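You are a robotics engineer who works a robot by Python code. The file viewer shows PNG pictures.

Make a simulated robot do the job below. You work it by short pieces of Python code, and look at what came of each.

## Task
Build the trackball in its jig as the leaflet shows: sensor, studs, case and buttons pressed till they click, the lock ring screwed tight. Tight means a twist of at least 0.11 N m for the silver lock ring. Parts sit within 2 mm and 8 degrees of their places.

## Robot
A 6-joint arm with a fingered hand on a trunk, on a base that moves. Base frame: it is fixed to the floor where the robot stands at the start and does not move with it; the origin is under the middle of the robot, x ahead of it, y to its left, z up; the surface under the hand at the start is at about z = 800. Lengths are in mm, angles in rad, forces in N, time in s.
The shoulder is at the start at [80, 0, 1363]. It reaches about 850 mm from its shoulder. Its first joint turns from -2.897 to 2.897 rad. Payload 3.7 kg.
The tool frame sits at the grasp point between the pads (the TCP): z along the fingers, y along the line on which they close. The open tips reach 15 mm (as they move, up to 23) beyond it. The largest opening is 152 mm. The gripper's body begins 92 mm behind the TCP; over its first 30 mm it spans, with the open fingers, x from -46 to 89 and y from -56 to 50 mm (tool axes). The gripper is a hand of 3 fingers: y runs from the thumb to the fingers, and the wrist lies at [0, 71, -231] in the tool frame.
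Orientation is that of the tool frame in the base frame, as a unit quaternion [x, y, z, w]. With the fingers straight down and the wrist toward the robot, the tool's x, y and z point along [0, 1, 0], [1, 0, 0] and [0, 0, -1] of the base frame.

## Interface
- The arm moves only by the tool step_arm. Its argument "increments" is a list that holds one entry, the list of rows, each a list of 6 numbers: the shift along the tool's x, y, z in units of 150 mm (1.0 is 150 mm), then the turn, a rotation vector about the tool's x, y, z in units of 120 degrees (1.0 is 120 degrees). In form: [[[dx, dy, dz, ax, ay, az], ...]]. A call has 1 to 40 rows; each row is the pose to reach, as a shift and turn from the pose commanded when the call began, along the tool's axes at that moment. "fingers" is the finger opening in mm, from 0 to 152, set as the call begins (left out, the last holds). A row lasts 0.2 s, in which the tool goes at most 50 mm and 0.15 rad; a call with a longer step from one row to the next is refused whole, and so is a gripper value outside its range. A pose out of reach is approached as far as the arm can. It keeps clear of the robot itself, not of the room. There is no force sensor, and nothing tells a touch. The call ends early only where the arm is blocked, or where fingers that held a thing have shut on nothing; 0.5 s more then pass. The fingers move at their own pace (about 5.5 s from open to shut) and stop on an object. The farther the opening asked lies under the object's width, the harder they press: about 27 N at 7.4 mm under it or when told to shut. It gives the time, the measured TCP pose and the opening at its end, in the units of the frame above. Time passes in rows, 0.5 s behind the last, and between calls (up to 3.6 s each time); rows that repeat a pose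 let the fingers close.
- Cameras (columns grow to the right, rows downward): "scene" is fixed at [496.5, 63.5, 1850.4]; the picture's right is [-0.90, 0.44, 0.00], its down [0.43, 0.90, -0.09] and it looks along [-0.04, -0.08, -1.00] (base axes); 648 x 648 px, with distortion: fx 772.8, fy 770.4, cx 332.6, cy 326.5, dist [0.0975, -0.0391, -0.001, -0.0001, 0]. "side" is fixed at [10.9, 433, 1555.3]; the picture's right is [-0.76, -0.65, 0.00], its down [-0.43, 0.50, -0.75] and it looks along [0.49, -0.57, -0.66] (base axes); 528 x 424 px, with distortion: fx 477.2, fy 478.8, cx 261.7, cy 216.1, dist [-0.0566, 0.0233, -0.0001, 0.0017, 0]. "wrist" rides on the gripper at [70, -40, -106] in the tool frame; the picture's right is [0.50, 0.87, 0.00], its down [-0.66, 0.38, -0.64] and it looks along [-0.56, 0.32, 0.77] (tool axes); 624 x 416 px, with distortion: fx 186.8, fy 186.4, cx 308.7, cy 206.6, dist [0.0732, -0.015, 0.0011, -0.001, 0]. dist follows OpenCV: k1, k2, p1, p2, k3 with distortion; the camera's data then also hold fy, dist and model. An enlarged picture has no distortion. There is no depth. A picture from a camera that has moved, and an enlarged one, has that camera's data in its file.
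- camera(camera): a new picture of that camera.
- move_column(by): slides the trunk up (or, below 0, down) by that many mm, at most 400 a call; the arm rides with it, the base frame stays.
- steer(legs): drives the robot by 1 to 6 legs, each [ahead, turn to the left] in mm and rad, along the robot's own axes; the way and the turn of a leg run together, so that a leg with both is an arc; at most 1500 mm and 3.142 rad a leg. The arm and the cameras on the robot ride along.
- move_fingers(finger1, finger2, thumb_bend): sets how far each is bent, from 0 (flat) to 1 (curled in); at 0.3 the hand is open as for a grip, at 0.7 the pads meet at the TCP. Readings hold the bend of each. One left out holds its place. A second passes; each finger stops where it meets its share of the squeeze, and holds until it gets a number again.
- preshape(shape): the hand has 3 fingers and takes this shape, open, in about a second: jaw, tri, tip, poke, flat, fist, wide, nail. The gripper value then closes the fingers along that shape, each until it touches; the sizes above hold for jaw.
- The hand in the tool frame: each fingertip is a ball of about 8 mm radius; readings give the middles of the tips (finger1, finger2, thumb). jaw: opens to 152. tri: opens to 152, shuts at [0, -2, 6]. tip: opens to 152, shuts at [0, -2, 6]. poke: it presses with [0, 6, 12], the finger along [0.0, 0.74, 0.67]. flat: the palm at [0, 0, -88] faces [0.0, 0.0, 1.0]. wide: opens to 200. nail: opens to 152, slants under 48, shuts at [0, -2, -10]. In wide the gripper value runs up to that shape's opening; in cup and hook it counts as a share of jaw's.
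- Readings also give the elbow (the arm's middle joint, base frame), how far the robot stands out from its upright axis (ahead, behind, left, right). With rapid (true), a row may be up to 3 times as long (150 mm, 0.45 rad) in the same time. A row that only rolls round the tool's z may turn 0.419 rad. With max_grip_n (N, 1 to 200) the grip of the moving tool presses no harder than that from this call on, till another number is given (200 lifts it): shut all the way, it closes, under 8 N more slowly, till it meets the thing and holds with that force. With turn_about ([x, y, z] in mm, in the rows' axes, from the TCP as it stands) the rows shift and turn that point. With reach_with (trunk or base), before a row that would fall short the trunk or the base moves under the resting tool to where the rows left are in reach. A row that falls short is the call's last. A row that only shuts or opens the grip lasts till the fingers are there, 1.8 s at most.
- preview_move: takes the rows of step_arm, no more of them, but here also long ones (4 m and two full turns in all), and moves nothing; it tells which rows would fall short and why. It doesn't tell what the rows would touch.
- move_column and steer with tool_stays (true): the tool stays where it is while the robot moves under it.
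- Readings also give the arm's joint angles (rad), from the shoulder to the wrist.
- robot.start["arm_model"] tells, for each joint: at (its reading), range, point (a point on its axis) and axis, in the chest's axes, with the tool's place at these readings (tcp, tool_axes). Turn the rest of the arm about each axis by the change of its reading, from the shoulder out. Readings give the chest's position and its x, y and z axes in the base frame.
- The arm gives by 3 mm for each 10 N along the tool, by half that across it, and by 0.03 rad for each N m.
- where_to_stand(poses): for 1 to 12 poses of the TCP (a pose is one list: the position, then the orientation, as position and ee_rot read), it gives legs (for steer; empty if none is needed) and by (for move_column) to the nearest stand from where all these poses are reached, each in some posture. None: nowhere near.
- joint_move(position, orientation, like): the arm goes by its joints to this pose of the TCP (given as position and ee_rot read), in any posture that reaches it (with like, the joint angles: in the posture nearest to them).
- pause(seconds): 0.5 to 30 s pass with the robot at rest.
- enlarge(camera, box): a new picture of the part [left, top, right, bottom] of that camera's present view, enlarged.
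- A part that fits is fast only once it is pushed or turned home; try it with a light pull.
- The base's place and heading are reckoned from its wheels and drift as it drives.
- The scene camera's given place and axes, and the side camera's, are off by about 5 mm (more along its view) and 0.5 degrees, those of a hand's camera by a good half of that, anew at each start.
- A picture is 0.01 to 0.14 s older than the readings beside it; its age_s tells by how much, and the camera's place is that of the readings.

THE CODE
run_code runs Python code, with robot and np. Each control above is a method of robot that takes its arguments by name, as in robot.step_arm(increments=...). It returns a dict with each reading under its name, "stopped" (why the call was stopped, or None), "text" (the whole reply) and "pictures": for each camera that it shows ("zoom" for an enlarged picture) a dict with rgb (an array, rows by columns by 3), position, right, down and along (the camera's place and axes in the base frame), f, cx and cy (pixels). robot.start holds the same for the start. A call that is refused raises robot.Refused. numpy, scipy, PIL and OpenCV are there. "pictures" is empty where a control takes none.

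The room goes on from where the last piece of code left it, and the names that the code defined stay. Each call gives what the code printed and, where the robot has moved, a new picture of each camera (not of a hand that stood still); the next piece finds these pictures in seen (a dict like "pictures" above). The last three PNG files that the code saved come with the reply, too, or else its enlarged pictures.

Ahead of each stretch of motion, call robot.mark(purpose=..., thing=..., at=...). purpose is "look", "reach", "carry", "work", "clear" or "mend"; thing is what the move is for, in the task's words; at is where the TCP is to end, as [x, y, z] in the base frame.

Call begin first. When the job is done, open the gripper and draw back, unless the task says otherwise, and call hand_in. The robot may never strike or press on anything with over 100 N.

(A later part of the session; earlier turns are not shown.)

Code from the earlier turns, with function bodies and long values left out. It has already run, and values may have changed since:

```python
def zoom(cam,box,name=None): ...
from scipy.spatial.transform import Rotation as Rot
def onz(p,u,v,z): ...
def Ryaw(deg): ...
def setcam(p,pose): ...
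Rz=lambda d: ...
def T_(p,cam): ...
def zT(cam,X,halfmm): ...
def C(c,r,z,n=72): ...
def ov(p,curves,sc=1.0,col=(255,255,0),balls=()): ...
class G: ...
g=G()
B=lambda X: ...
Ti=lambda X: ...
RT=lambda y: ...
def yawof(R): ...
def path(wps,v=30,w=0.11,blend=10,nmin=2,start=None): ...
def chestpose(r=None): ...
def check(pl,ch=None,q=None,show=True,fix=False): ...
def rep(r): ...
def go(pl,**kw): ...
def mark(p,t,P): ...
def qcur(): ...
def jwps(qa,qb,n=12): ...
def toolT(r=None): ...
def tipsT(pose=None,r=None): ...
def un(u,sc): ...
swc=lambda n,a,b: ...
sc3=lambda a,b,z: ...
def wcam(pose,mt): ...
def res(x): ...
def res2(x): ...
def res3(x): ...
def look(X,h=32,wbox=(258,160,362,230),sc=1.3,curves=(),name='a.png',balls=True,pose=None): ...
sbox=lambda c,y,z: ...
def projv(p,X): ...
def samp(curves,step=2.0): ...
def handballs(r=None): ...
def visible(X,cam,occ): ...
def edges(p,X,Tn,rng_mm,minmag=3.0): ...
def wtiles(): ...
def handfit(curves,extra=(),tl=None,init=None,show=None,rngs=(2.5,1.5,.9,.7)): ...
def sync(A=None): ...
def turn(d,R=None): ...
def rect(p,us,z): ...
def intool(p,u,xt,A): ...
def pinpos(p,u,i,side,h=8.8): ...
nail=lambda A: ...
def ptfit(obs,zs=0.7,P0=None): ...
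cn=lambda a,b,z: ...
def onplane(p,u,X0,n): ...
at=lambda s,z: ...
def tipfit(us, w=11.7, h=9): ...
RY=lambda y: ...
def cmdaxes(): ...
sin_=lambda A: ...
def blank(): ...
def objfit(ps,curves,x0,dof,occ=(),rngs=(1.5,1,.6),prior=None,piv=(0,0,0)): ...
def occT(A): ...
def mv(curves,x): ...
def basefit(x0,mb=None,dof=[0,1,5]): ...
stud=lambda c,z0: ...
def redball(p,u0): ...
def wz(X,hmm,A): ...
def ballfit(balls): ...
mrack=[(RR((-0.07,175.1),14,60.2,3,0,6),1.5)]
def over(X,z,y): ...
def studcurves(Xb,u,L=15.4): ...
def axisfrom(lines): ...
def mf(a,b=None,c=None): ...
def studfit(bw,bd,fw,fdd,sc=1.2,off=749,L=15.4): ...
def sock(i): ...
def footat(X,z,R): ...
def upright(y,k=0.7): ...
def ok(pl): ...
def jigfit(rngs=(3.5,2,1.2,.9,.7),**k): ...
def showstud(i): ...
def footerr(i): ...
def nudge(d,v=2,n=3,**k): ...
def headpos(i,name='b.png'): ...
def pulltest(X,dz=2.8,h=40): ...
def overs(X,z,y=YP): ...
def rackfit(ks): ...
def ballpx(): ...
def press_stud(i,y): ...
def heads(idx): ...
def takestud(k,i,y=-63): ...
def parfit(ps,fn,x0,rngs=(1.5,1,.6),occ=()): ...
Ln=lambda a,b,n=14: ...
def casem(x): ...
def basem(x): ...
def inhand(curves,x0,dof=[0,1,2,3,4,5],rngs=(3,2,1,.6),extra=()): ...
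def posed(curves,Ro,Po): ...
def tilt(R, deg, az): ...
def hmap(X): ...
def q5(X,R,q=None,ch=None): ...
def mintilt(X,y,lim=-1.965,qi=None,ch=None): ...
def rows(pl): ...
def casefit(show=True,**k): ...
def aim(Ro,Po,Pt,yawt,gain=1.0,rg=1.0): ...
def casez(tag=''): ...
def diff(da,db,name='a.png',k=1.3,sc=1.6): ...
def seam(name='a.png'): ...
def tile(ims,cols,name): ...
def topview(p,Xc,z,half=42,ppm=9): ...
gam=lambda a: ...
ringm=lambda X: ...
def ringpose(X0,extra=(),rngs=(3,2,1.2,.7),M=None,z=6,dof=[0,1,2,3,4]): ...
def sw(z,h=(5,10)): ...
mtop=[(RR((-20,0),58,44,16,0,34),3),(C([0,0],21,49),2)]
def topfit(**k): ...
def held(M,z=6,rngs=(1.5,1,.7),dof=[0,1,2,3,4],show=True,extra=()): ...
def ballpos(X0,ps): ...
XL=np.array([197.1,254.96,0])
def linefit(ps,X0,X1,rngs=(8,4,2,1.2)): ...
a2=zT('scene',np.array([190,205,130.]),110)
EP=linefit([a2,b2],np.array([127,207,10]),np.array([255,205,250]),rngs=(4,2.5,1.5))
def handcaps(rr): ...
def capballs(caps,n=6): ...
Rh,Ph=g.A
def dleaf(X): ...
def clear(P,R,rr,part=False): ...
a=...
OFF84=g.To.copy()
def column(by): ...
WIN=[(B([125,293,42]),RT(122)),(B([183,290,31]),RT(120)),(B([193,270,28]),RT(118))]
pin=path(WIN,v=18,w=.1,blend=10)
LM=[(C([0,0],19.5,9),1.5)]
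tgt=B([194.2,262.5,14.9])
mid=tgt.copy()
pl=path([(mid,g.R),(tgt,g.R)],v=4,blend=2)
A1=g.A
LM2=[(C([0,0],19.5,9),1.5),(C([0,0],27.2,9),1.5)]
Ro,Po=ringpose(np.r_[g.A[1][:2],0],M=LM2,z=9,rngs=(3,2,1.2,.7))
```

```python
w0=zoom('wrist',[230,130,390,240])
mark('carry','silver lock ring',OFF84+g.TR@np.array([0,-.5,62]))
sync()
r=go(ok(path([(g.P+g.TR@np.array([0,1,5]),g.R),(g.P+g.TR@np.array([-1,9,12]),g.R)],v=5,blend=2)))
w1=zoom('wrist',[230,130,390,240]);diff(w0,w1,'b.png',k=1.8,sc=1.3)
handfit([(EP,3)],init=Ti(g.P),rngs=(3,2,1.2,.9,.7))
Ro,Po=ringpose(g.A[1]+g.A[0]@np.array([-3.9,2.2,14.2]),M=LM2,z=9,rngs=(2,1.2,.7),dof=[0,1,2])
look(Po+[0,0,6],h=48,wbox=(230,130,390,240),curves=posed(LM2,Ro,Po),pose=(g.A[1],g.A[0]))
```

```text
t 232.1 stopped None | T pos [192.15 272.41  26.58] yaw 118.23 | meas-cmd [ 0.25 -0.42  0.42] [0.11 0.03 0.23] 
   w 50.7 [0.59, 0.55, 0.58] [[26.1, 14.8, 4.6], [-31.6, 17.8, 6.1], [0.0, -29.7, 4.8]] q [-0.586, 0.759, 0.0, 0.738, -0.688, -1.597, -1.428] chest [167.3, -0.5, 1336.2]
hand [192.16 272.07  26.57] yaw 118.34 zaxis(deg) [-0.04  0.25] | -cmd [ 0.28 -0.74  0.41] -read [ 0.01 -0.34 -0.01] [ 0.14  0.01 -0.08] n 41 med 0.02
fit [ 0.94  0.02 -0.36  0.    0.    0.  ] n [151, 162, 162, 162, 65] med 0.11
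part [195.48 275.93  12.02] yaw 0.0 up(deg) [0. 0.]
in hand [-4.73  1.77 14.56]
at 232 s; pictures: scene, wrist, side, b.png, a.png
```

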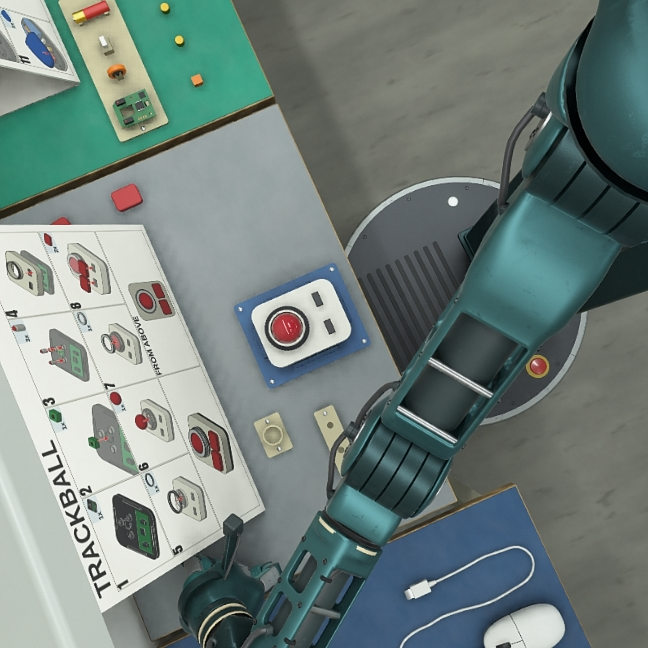

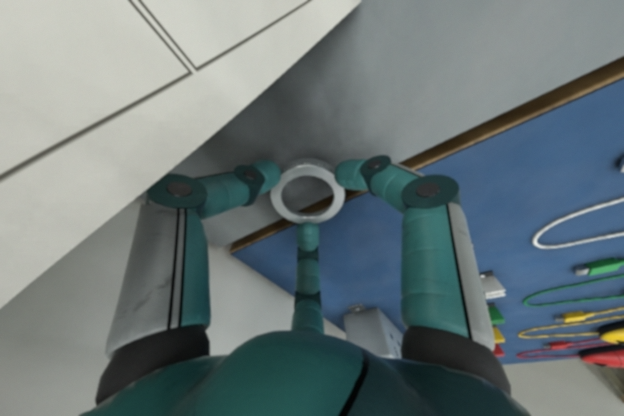

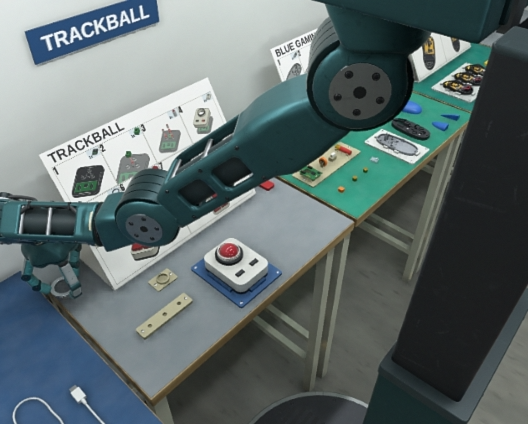

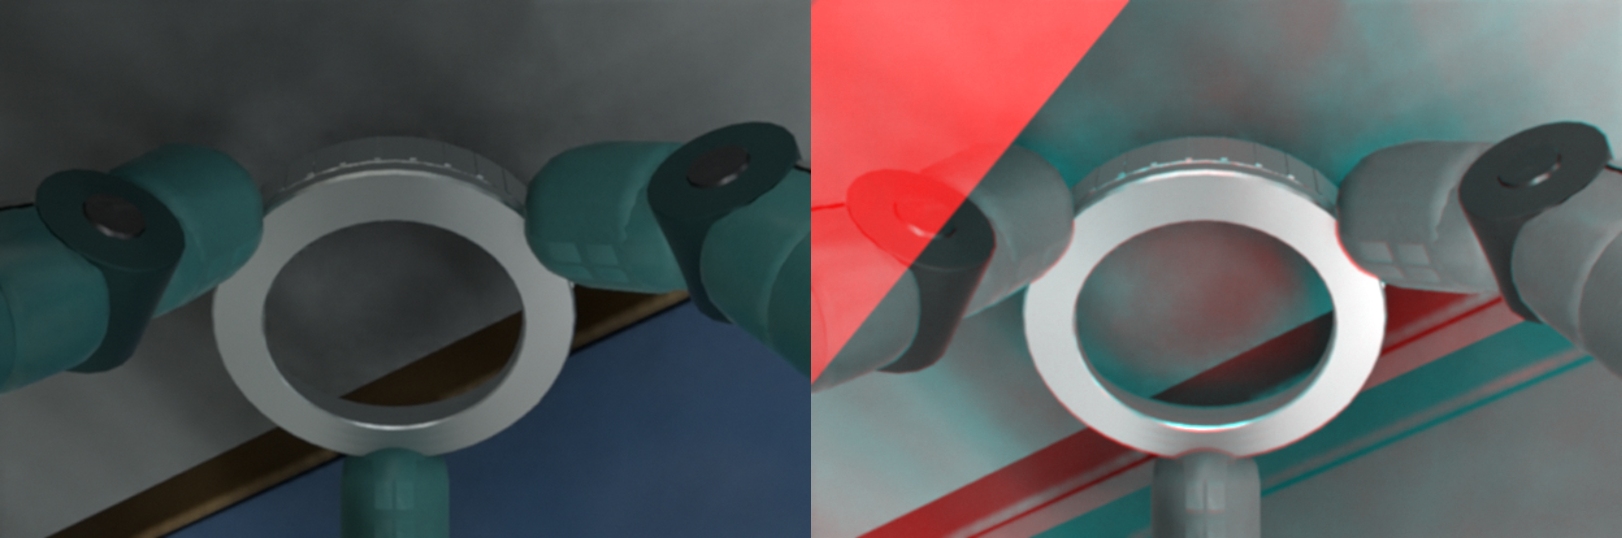

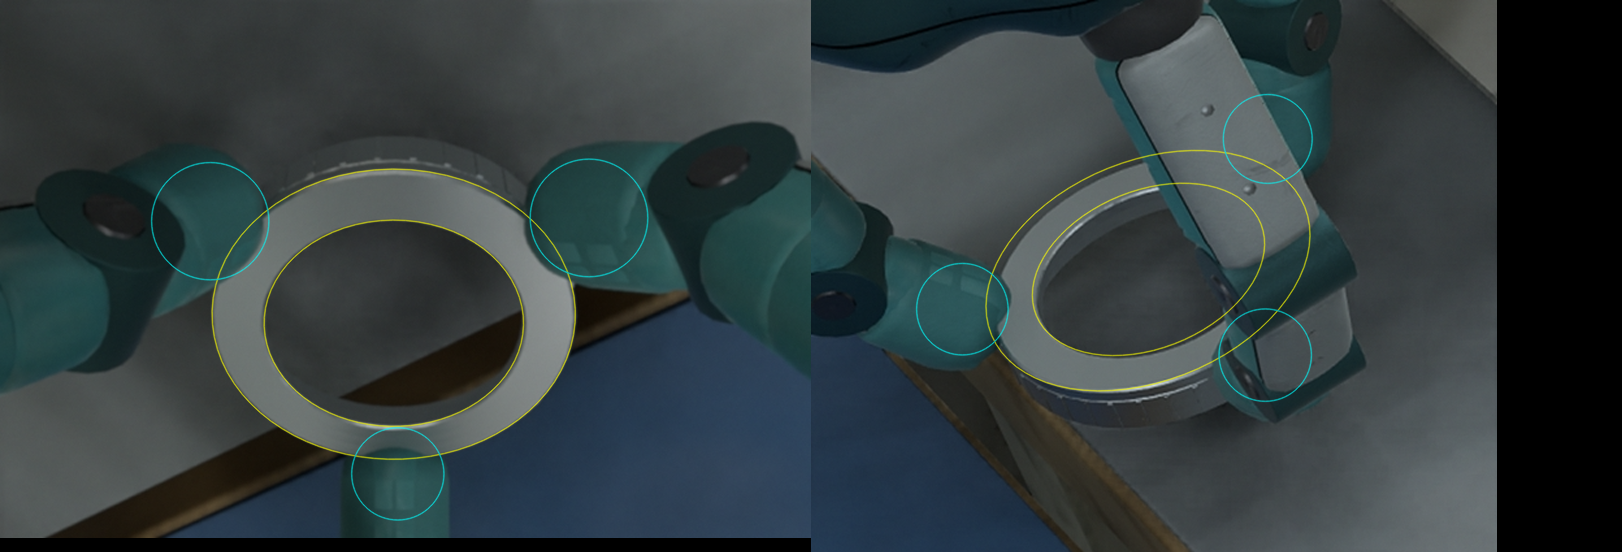

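```python
g.Ol=g.O
pl=path([(B([180,284,31]),RT(120)),(B([125,285,42]),RT(124)),(B([72,245,52]),RT(128))],v=20,w=.1,blend=10)
print([clear(Ti(P),g.TR.T@R,[30,37,30]) for P,R in pl])
r=go(ok(pl))
r=column(140)
g.sball=zT('scene',np.array([-20,0,34.]),70);g.cx=objfit([g.sball],mtop[:1],np.zeros(6),[0,1,5])
g.To=OFF84.copy()
def ringcmd(y,z,O=None):
    O=g.O[1] if O is None else O
    return B(np.array([g.cx[0],g.cx[1],z])-Ryaw(y)@O),RT(y)
check([ringcmd(y,47) for y in(120,140,145,150,155,160,150,120,90,60,55,50,45)]);blank()
```

```text
[21, 22, 17, 16, 17, 20, 27, 35, 40]
t 234.4 stopped None | T pos [ 72.7  247.01  51.28] yaw 127.85 | meas-cmd [ 0.77  1.99 -0.72] [ 0.14 -0.07 -0.15] 
   w 49.9 [0.59, 0.55, 0.58] [[26.1, 14.8, 4.6], [-31.6, 17.8, 6.1], [0.0, -29.7, 4.8]] q [-0.709, 0.318, 0.0, 1.623, -0.742, -1.901, -1.752] chest [167.3, -0.6, 1336.2]
t 237.2 stopped None | T pos [ 72.02 246.59  51.18] yaw 127.74 | meas-cmd [ 0.07  1.59 -0.82] [ 0.14 -0.07 -0.26] 
   w 50.1 [0.59, 0.55, 0.58] [[26.1, 14.8, 4.6], [-32.3, 19.1, 5.5], [0.0, -29.7, 4.8]] q [-0.709, 0.335, 0.0, 1.056, -0.696, -1.484, -1.389] chest [166.9, -1.1, 1475.9]
axes change [0.02 0.01 0.  ]
fit [-0.08 -0.52  0.    0.    0.   -0.02] n [127] med 0.1
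[-3.3  -4.42 61.56] 120 tilt 0.0 [-0.08 -0.2   1.75 -0.66 -1.29 -1.88] 0.0 0.71
[-1.77 -5.28 61.56] 140 tilt 0.0 [-0.01 -0.25  1.8  -0.52 -1.05 -2.26] 0.0 0.75
[-1.35 -5.41 61.56] 145 tilt 0.0 [ 0.02 -0.26  1.8  -0.47 -1.   -2.37] 0.0 0.63
[-0.92 -5.5  61.56] 150 tilt 0.0 [ 0.04 -0.27  1.81 -0.4  -0.95 -2.49] 0.0 0.51
[-0.48 -5.56 61.56] 155 tilt 0.0 [ 0.07 -0.28  1.82 -0.32 -0.91 -2.63] 0.0 0.38
[-0.04 -5.57 61.56] 160 tilt 0.0 [ 0.1  -0.28  1.82 -0.24 -0.87 -2.77] 0.0 0.23
[-0.92 -5.5  61.56] 150 tilt 0.0 [ 0.04 -0.27  1.81 -0.4  -0.95 -2.49] 0.0 0.51
[-3.3  -4.42 61.56] 120 tilt 0.0 [-0.08 -0.2   1.75 -0.66 -1.29 -1.88] 0.0 0.71
[-4.82 -2.29 61.56] 90 tilt 0.0 [-0.11 -0.1   1.66 -0.69 -1.65 -1.46] 0.0 0.36
[-5.07  0.31 61.56] 60 tilt 0.0 [-0.07  0.    1.55 -0.59 -1.94 -1.05] 0.0 0.07
[-4.97  0.75 61.56] 55 tilt 0.0 [-0.06  0.02  1.53 -0.57 -1.98 -0.98] 0.0 0.03
[-4.84  1.17 61.56] 50 tilt 0.0 [-0.04  0.03  1.52 -0.53 -2.02 -0.91] 0.0 -0.01
[-4.68  1.58 61.56] 45 tilt 0.0 [-0.03  0.04  1.5  -0.5  -2.05 -0.84] 0.0 -0.04
at 237 s; pictures: scene, wrist, side, a.png
```

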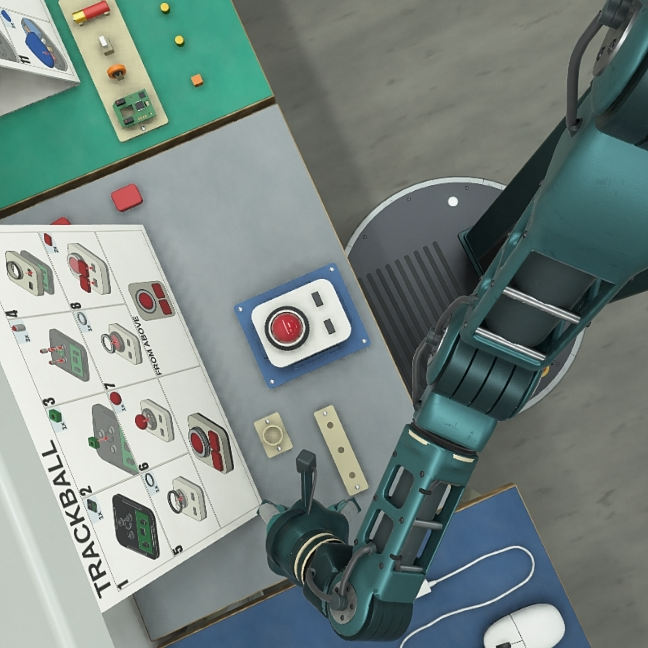

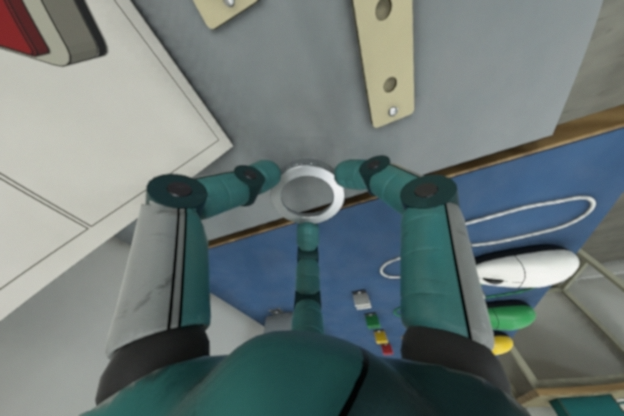

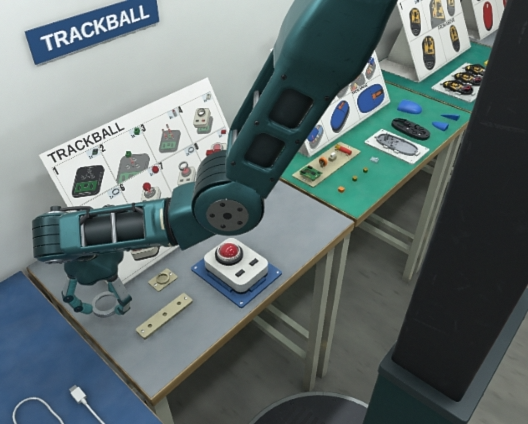

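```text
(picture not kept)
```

```python
Y0,Y1=162,55
pl=path([(B([30,100,84]),RT(150)),ringcmd(Y0,74),ringcmd(Y0,55.5)],v=24,w=.1,blend=6)
print([np.round(Ti(p)).astype(int).tolist() for p,_ in pl])
r=go(ok(pl))
topfit(rngs=(5,3.5,2,1.2,.9,.7));Ro,Po=held(LM2,z=9,extra=[C(g.cx,21,49)]+[c for c,_ in mv(mtop[:1],g.cx)])
```

```text
[[70, 236, 53], [65, 217, 57], [58, 196, 62], [52, 175, 67], [46, 154, 72], [40, 133, 77], [33, 112, 81], [27, 90, 84], [21, 69, 85], [15, 47, 86], [9, 26, 87], [3, 4, 88], [0, -5, 78], [0, -6, 70]]
t 240.5 stopped None | T pos [-1.09 -4.53 70.2 ] yaw 161.74 | meas-cmd [-1.18  1.08  0.14] [ 0.16 -0.03 -0.26] 
   w 50.5 [0.59, 0.55, 0.58] [[25.0, 15.6, 5.4], [-32.3, 19.1, 5.5], [0.0, -29.7, 4.8]] q [0.108, -0.295, 0.0, 1.862, -0.199, -0.892, -2.826] chest [166.8, -1.3, 1476.0]
hand [-1.32 -4.86 70.39] yaw 161.94 zaxis(deg) [0.08 0.22] | -cmd [-1.46  0.71  0.33] -read [-0.24 -0.33  0.19] [ 0.06 -0.06 -0.  ] n 218 med 0.09
fit [ 0.33 -0.18  0.76 -1.92  0.07  0.  ] n [154, 170, 171, 171, 99] med 0.19
part [-1.19  0.06 56.61] yaw 43.58 up(deg) [-0.21  1.85]
in hand [-4.67  1.4  13.81]
at 240 s; pictures: scene, wrist, side, a.png
```

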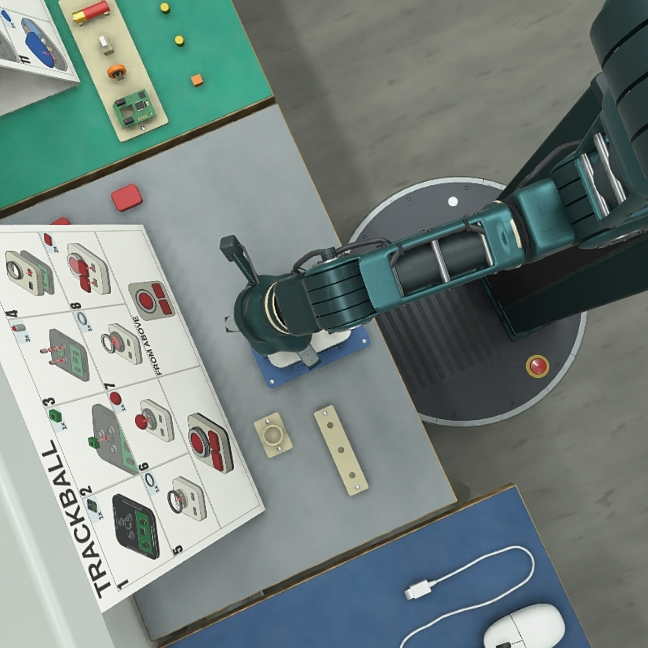

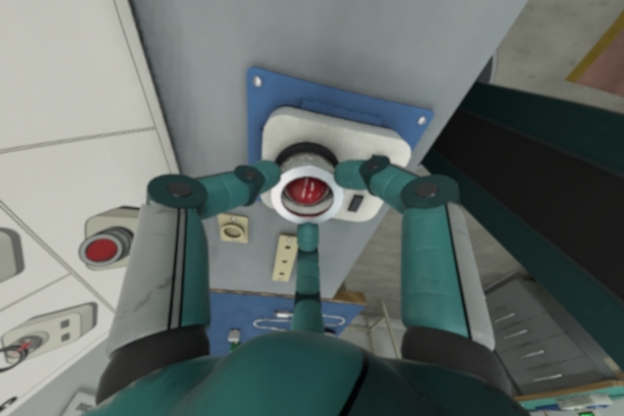

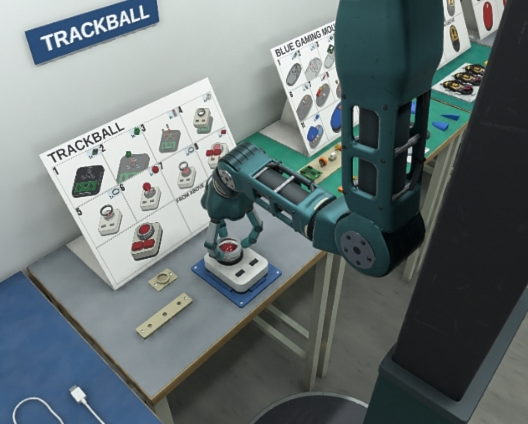

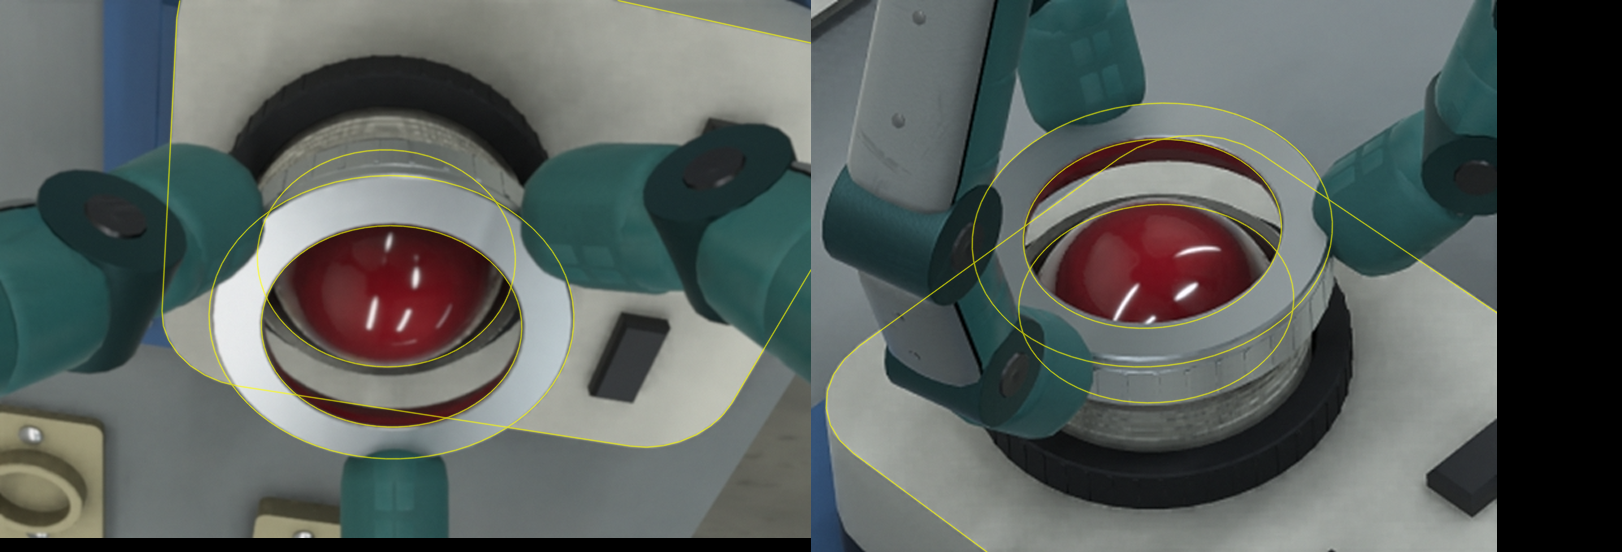

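```python
Osave=g.O
for M in([(C([0,0],19.5,9),1)],[(C([0,0],19.3,9),1)],[(C([0,0],19.5,9),1),(C([0,0],26.7,9),1.5)]):
    g.O=Osave;Ro,Po=held(M,z=9,show=False,rngs=(1,.7,.5))
d=zT('side',Po+[0,0,0],34);w=setcam(zoom('wrist',[262,140,354,232]),wcam(g.A,g.mt))
cu=[np.array(C([0,0],r_,z))@Ro.T+Po for r_,z in((19.5,9),(27.5,0),(27.5,8))]
tile([ov(w,cu,1.7),ov(d,cu,1.8)],2,'a.png');tile([ov(w,[],1.7),ov(d,[],1.8)],2,'b.png')
```

```text
fit [-0.01 -0.24  0.21 -0.17  0.15  0.  ] n [122, 122, 122, 122, 88] med 0.12
part [-1.2  -0.19 56.81] yaw 43.58 up(deg) [-0.06  2.02]
in hand [-4.43  1.34 13.6 ]
fit [ 0.09 -0.27  0.35  0.66  0.05  0.  ] n [121, 121, 121, 121, 93] med 0.13
part [-1.09 -0.21 56.95] yaw 43.59 up(deg) [-0.17  1.19]
in hand [-4.44  1.23 13.46]
fit [ 0.   -0.11  0.36  0.73  0.23  0.  ] n [192, 209, 209, 209, 146] med 0.15
part [-1.18 -0.05 56.97] yaw 43.59 up(deg) [0.02 1.12]
in hand [-4.56  1.36 13.45]
at 240 s; pictures: a.png, b.png
```

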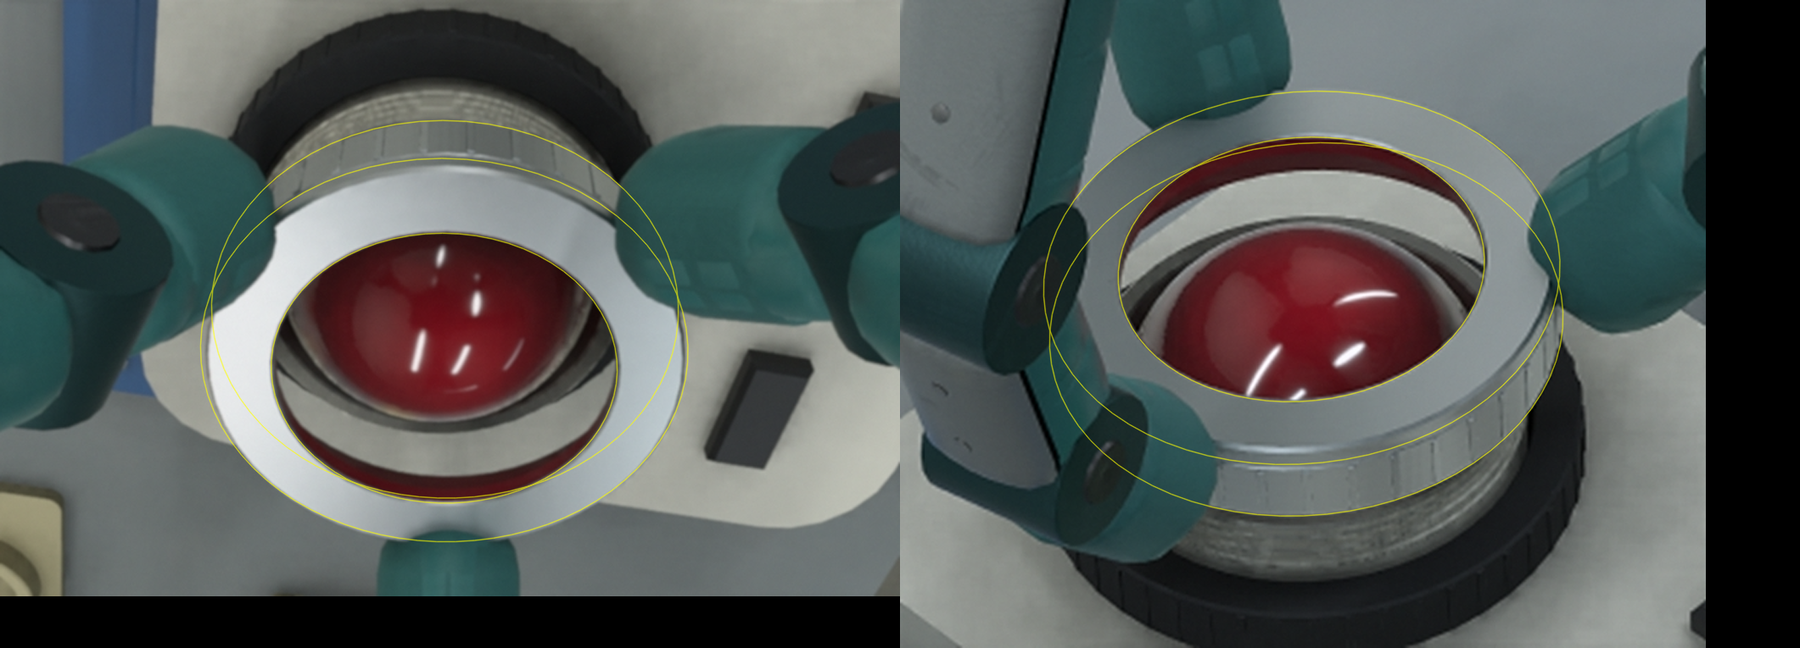

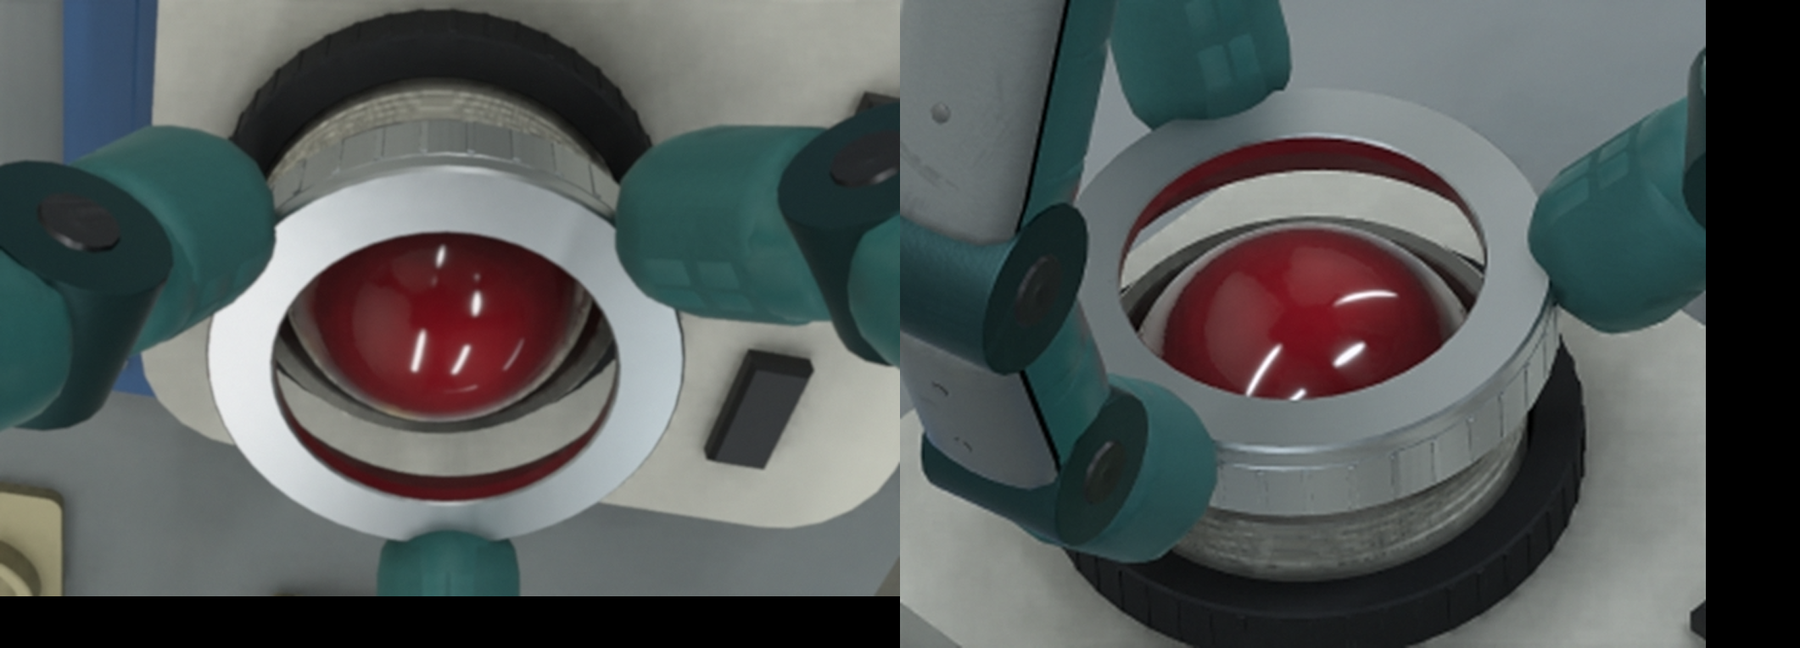

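```python
LM3=[(C([0,0],19.45,9),1),(C([0,0],26.7,9),1.5)]
sync();OFF162=[g.To.copy()]
P,R=aim(Ro,Po,[g.cx[0],g.cx[1],50.2],np.degrees(np.arctan2(Ro[1,0],Ro[0,0])),gain=.75,rg=.8)
r=go(ok(path([(P,R)],v=2.5,nmin=3)))
topfit();Ro,Po=held(LM3,z=9,extra=[C(g.cx,21,49)]);sync();OFF162.append(g.To.copy());print(OFF162,OFF84)
```

```text
t 242.0 stopped None | T pos [-0.61 -4.76 61.63] yaw 161.9 | meas-cmd [-0.08  0.68 -1.92] [ 0.06 -0.12 -0.1 ] 
   w 50.1 [0.59, 0.55, 0.58] [[25.0, 15.6, 5.4], [-32.3, 19.1, 5.5], [0.0, -29.7, 4.8]] q [0.129, -0.288, 0.0, 1.826, -0.169, -0.862, -2.848] chest [166.9, -1.3, 1475.9]
hand [ 0.32 -5.2  62.34] yaw 162.07 zaxis(deg) [0.1  1.07] | -cmd [ 0.82  0.23 -1.21] -read [ 0.93 -0.44  0.71] [ 0.11  0.03 -0.03] n 203 med 0.08
fit [ 0.12 -0.03 -0.13  0.11 -0.4   0.  ] n [193, 209, 209, 209, 143] med 0.14
part [ 0.58 -0.22 48.85] yaw 43.73 up(deg) [-0.41  0.16]
in hand [-4.57  1.23 13.58]
[array([511.38, -43.47, 801.97]), array([510.55, -43.67, 803.18])] [509.95 -42.71 802.3 ]
at 242 s; pictures: scene, wrist, side, a.png
```

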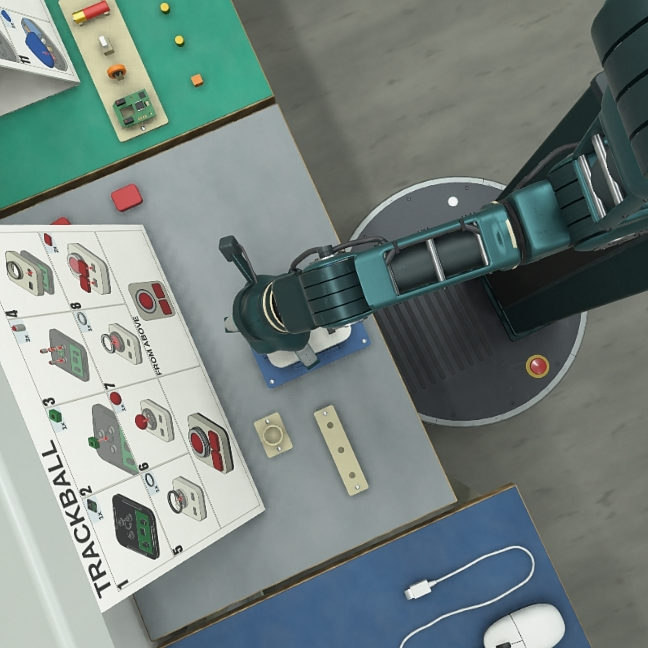

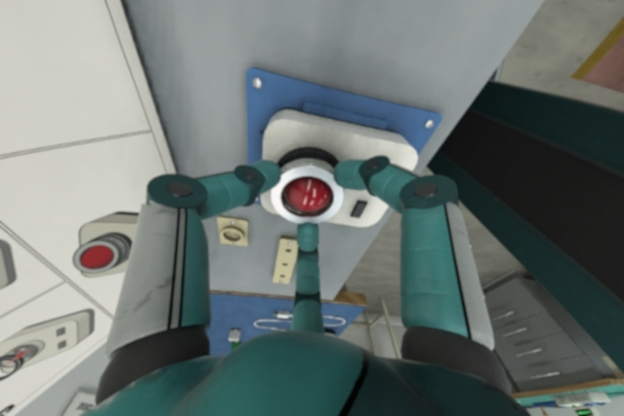

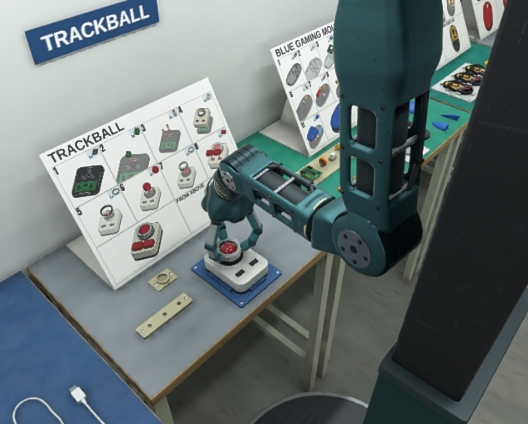

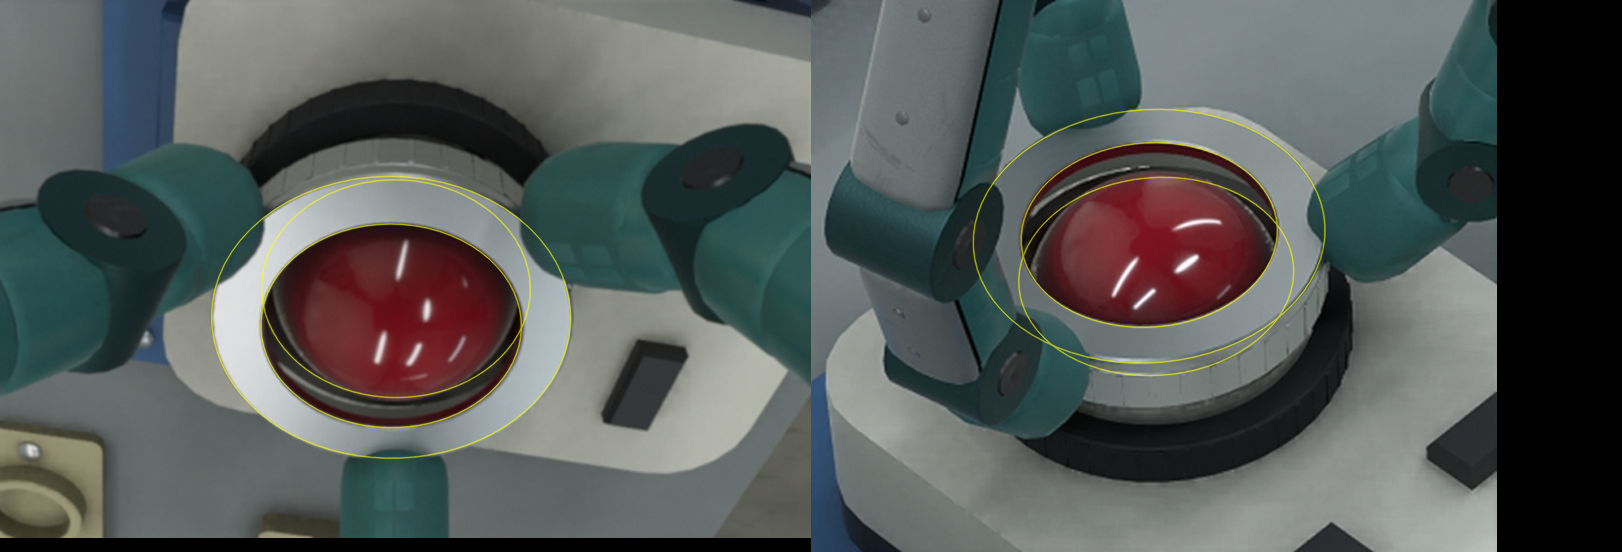

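```python
r=go(path([(g.P+g.TR@np.array([-.45,-.2,-.3]),g.R),(g.P+g.TR@np.array([-.45,-.2,-3.2]),g.R)],v=1.2,blend=0.3))
def state(show=True):
    topfit(init=g.A[1]*[0,0,1]+Ti(g.P)*[1,1,0])
    x=objfit(g.tl+[zT('side',np.array([-20,0,25.]),75)],mv(mtop[:1],np.zeros(6)),g.cx,[0,1,5],occT(g.A),rngs=(1.5,1,.6));g.cn=x
    Ro,Po=held(LM3,z=9,extra=[C(x,29.1,34)],show=show,rngs=(2,1.2,.7,.5));return Ro,Po
Ro,Po=state()
```

```text
t 243.5 stopped None | T pos [ 0.5  -4.22 59.42] yaw 161.9 | meas-cmd [0.68 1.16 0.28] [-0.   -0.03 -0.1 ] 
   w 49.5 [0.59, 0.55, 0.58] [[25.0, 15.6, 5.4], [-32.8, 19.3, 6.3], [0.0, -29.7, 4.8]] q [0.133, -0.284, 0.0, 1.815, -0.168, -0.853, -2.854] chest [168.0, -1.7, 1476.1]
hand [ 0.22 -5.9  60.53] yaw 162.14 zaxis(deg) [0.19 1.02] | -cmd [ 0.35 -0.5   1.39] -read [-0.28 -1.69  1.11] [ 0.13 -0.15  0.04] n 200 med 0.09
fit [ 0.38 -0.45  0.    0.    0.    0.02] n [18, 88, 73, 89, 96] med 0.1
fit [-0.15  0.35 -0.09 -0.57  0.28  0.  ] n [195, 209, 207, 210, 142] med 0.13
part [ 0.34 -0.58 46.95] yaw 43.8 up(deg) [-0.22  0.78]
in hand [-4.85  1.49 13.67]
at 243 s; pictures: scene, wrist, side, a.png
```

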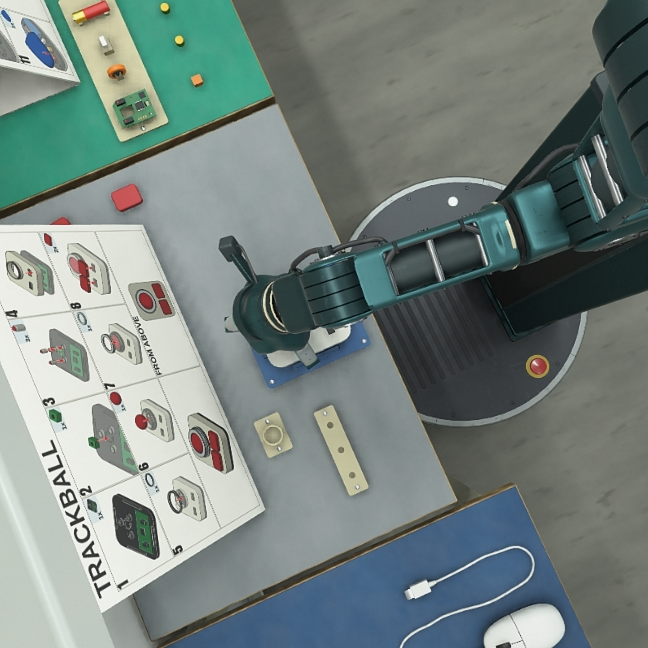

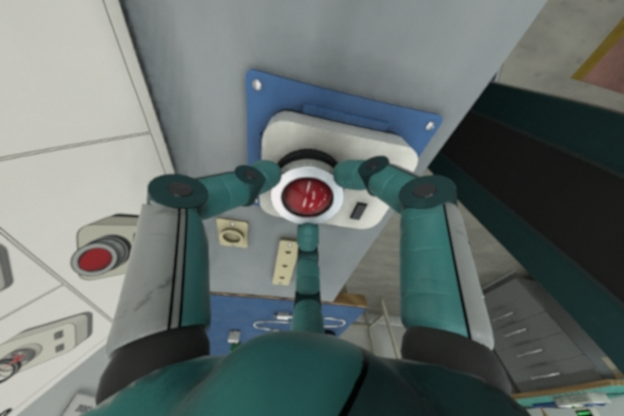

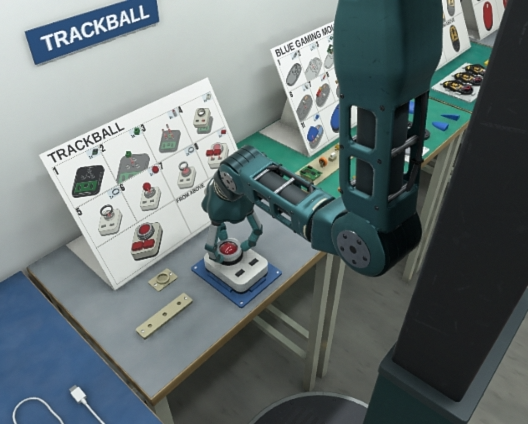

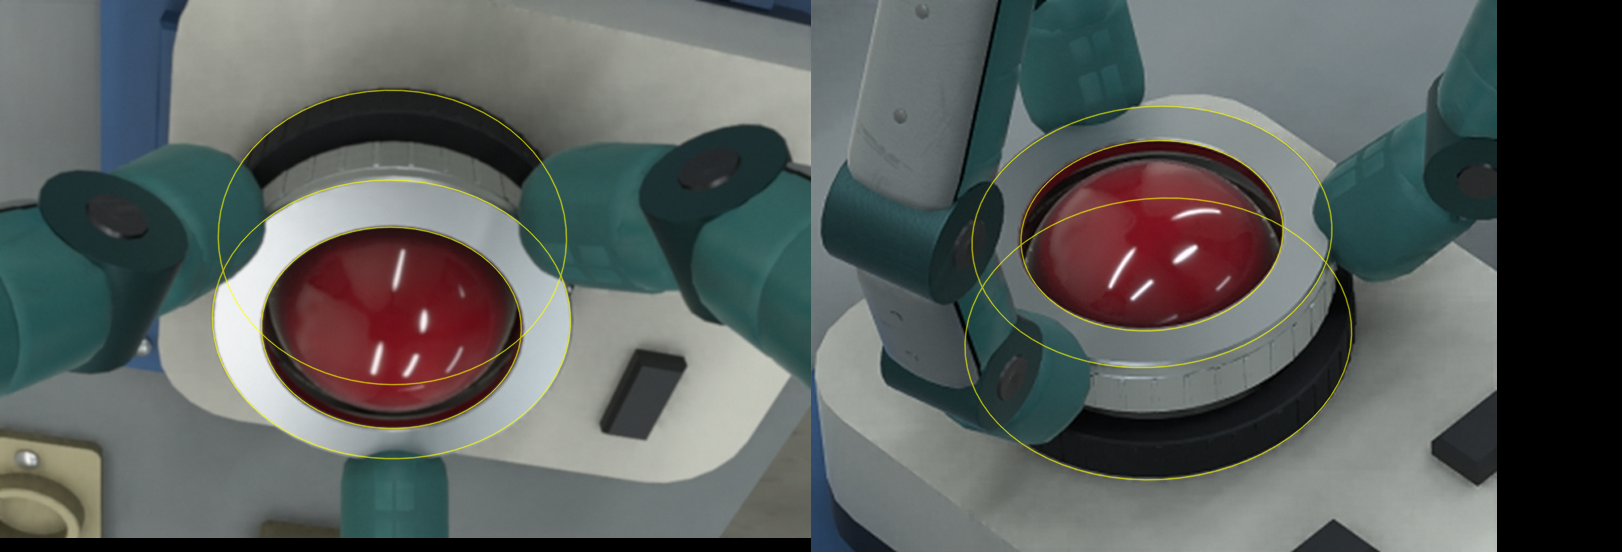

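```python
DOFF=np.array([-1.1,1.1,0])
def stroke(deg,cen,shift,w=.135):
    """turn about the upright axis through cen (base frame), which moves by shift"""
    n=int(np.ceil(abs(np.radians(deg))/w+1.2));sp=np.minimum(1,np.minimum(np.arange(n)+.7,np.arange(n)[::-1]+.7)/1.7);u=np.cumsum(sp)/sp.sum()
    return [(cen+np.array(shift)*s+Rz(deg*s)@(g.P-cen),Rz(deg*s)@g.R) for s in u]
g.cx=g.cn.copy()
cen=g.P+g.TR@(Po-g.A[1])
pl=stroke(-106,cen,DOFF+[-.2,.2,-1.4])
check(pl[-2:],q=np.array([0,0,0,1.5,-.5,-1.9,-1]));mark('work','silver lock ring',pl[-1][0])
w0=g.w;g.zs=[(0,Po[2])]
r=go(ok(pl))
Ro,Po=state();g.zs.append((106,Po[2]));diff(w0,g.w,'b.png',k=1.2,sc=1.3)
```

```text
[-6.48  2.43 57.78] 59 tilt 0.9 [-0.08 -0.01  1.55 -0.58 -1.93 -1.02] 0.0 0.07
[-6.44  2.75 57.74] 56 tilt 0.9 [-0.07 -0.    1.54 -0.57 -1.96 -0.97] 0.0 0.05
t 247.0 stopped None | T pos [-7.58  3.29 57.72] yaw 55.85 | meas-cmd [-1.12  0.58 -0.02] [-0.25 -0.06 -0.15] 
   w 49.6 [0.59, 0.55, 0.58] [[25.0, 15.6, 5.4], [-31.0, 18.5, 4.6], [0.2, -30.6, 5.5]] q [-0.07, -0.002, 0.0, 1.541, -0.572, -1.958, -0.974] chest [167.3, -1.2, 1475.7]
hand [-4.75  1.03 59.1 ] yaw 56.15 zaxis(deg) [ 0.75 -0.14] | -cmd [ 1.69 -1.71  1.37] -read [ 2.83 -2.26  1.39] [0.36 0.18 0.11] n 243 med 0.16
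fit [ 0.09 -0.06  0.    0.    0.   -0.26] n [32, 75, 93, 83, 99] med 0.14
fit [ 0.3   0.06  0.03  0.08 -0.26  0.  ] n [178, 192, 194, 195, 111] med 0.13
part [ 0.59 -0.41 45.53] yaw -62.18 up(deg) [ 0.73 -0.41]
in hand [-5.07  1.71 13.65]
at 247 s; pictures: scene, wrist, side, a.png, b.png
```

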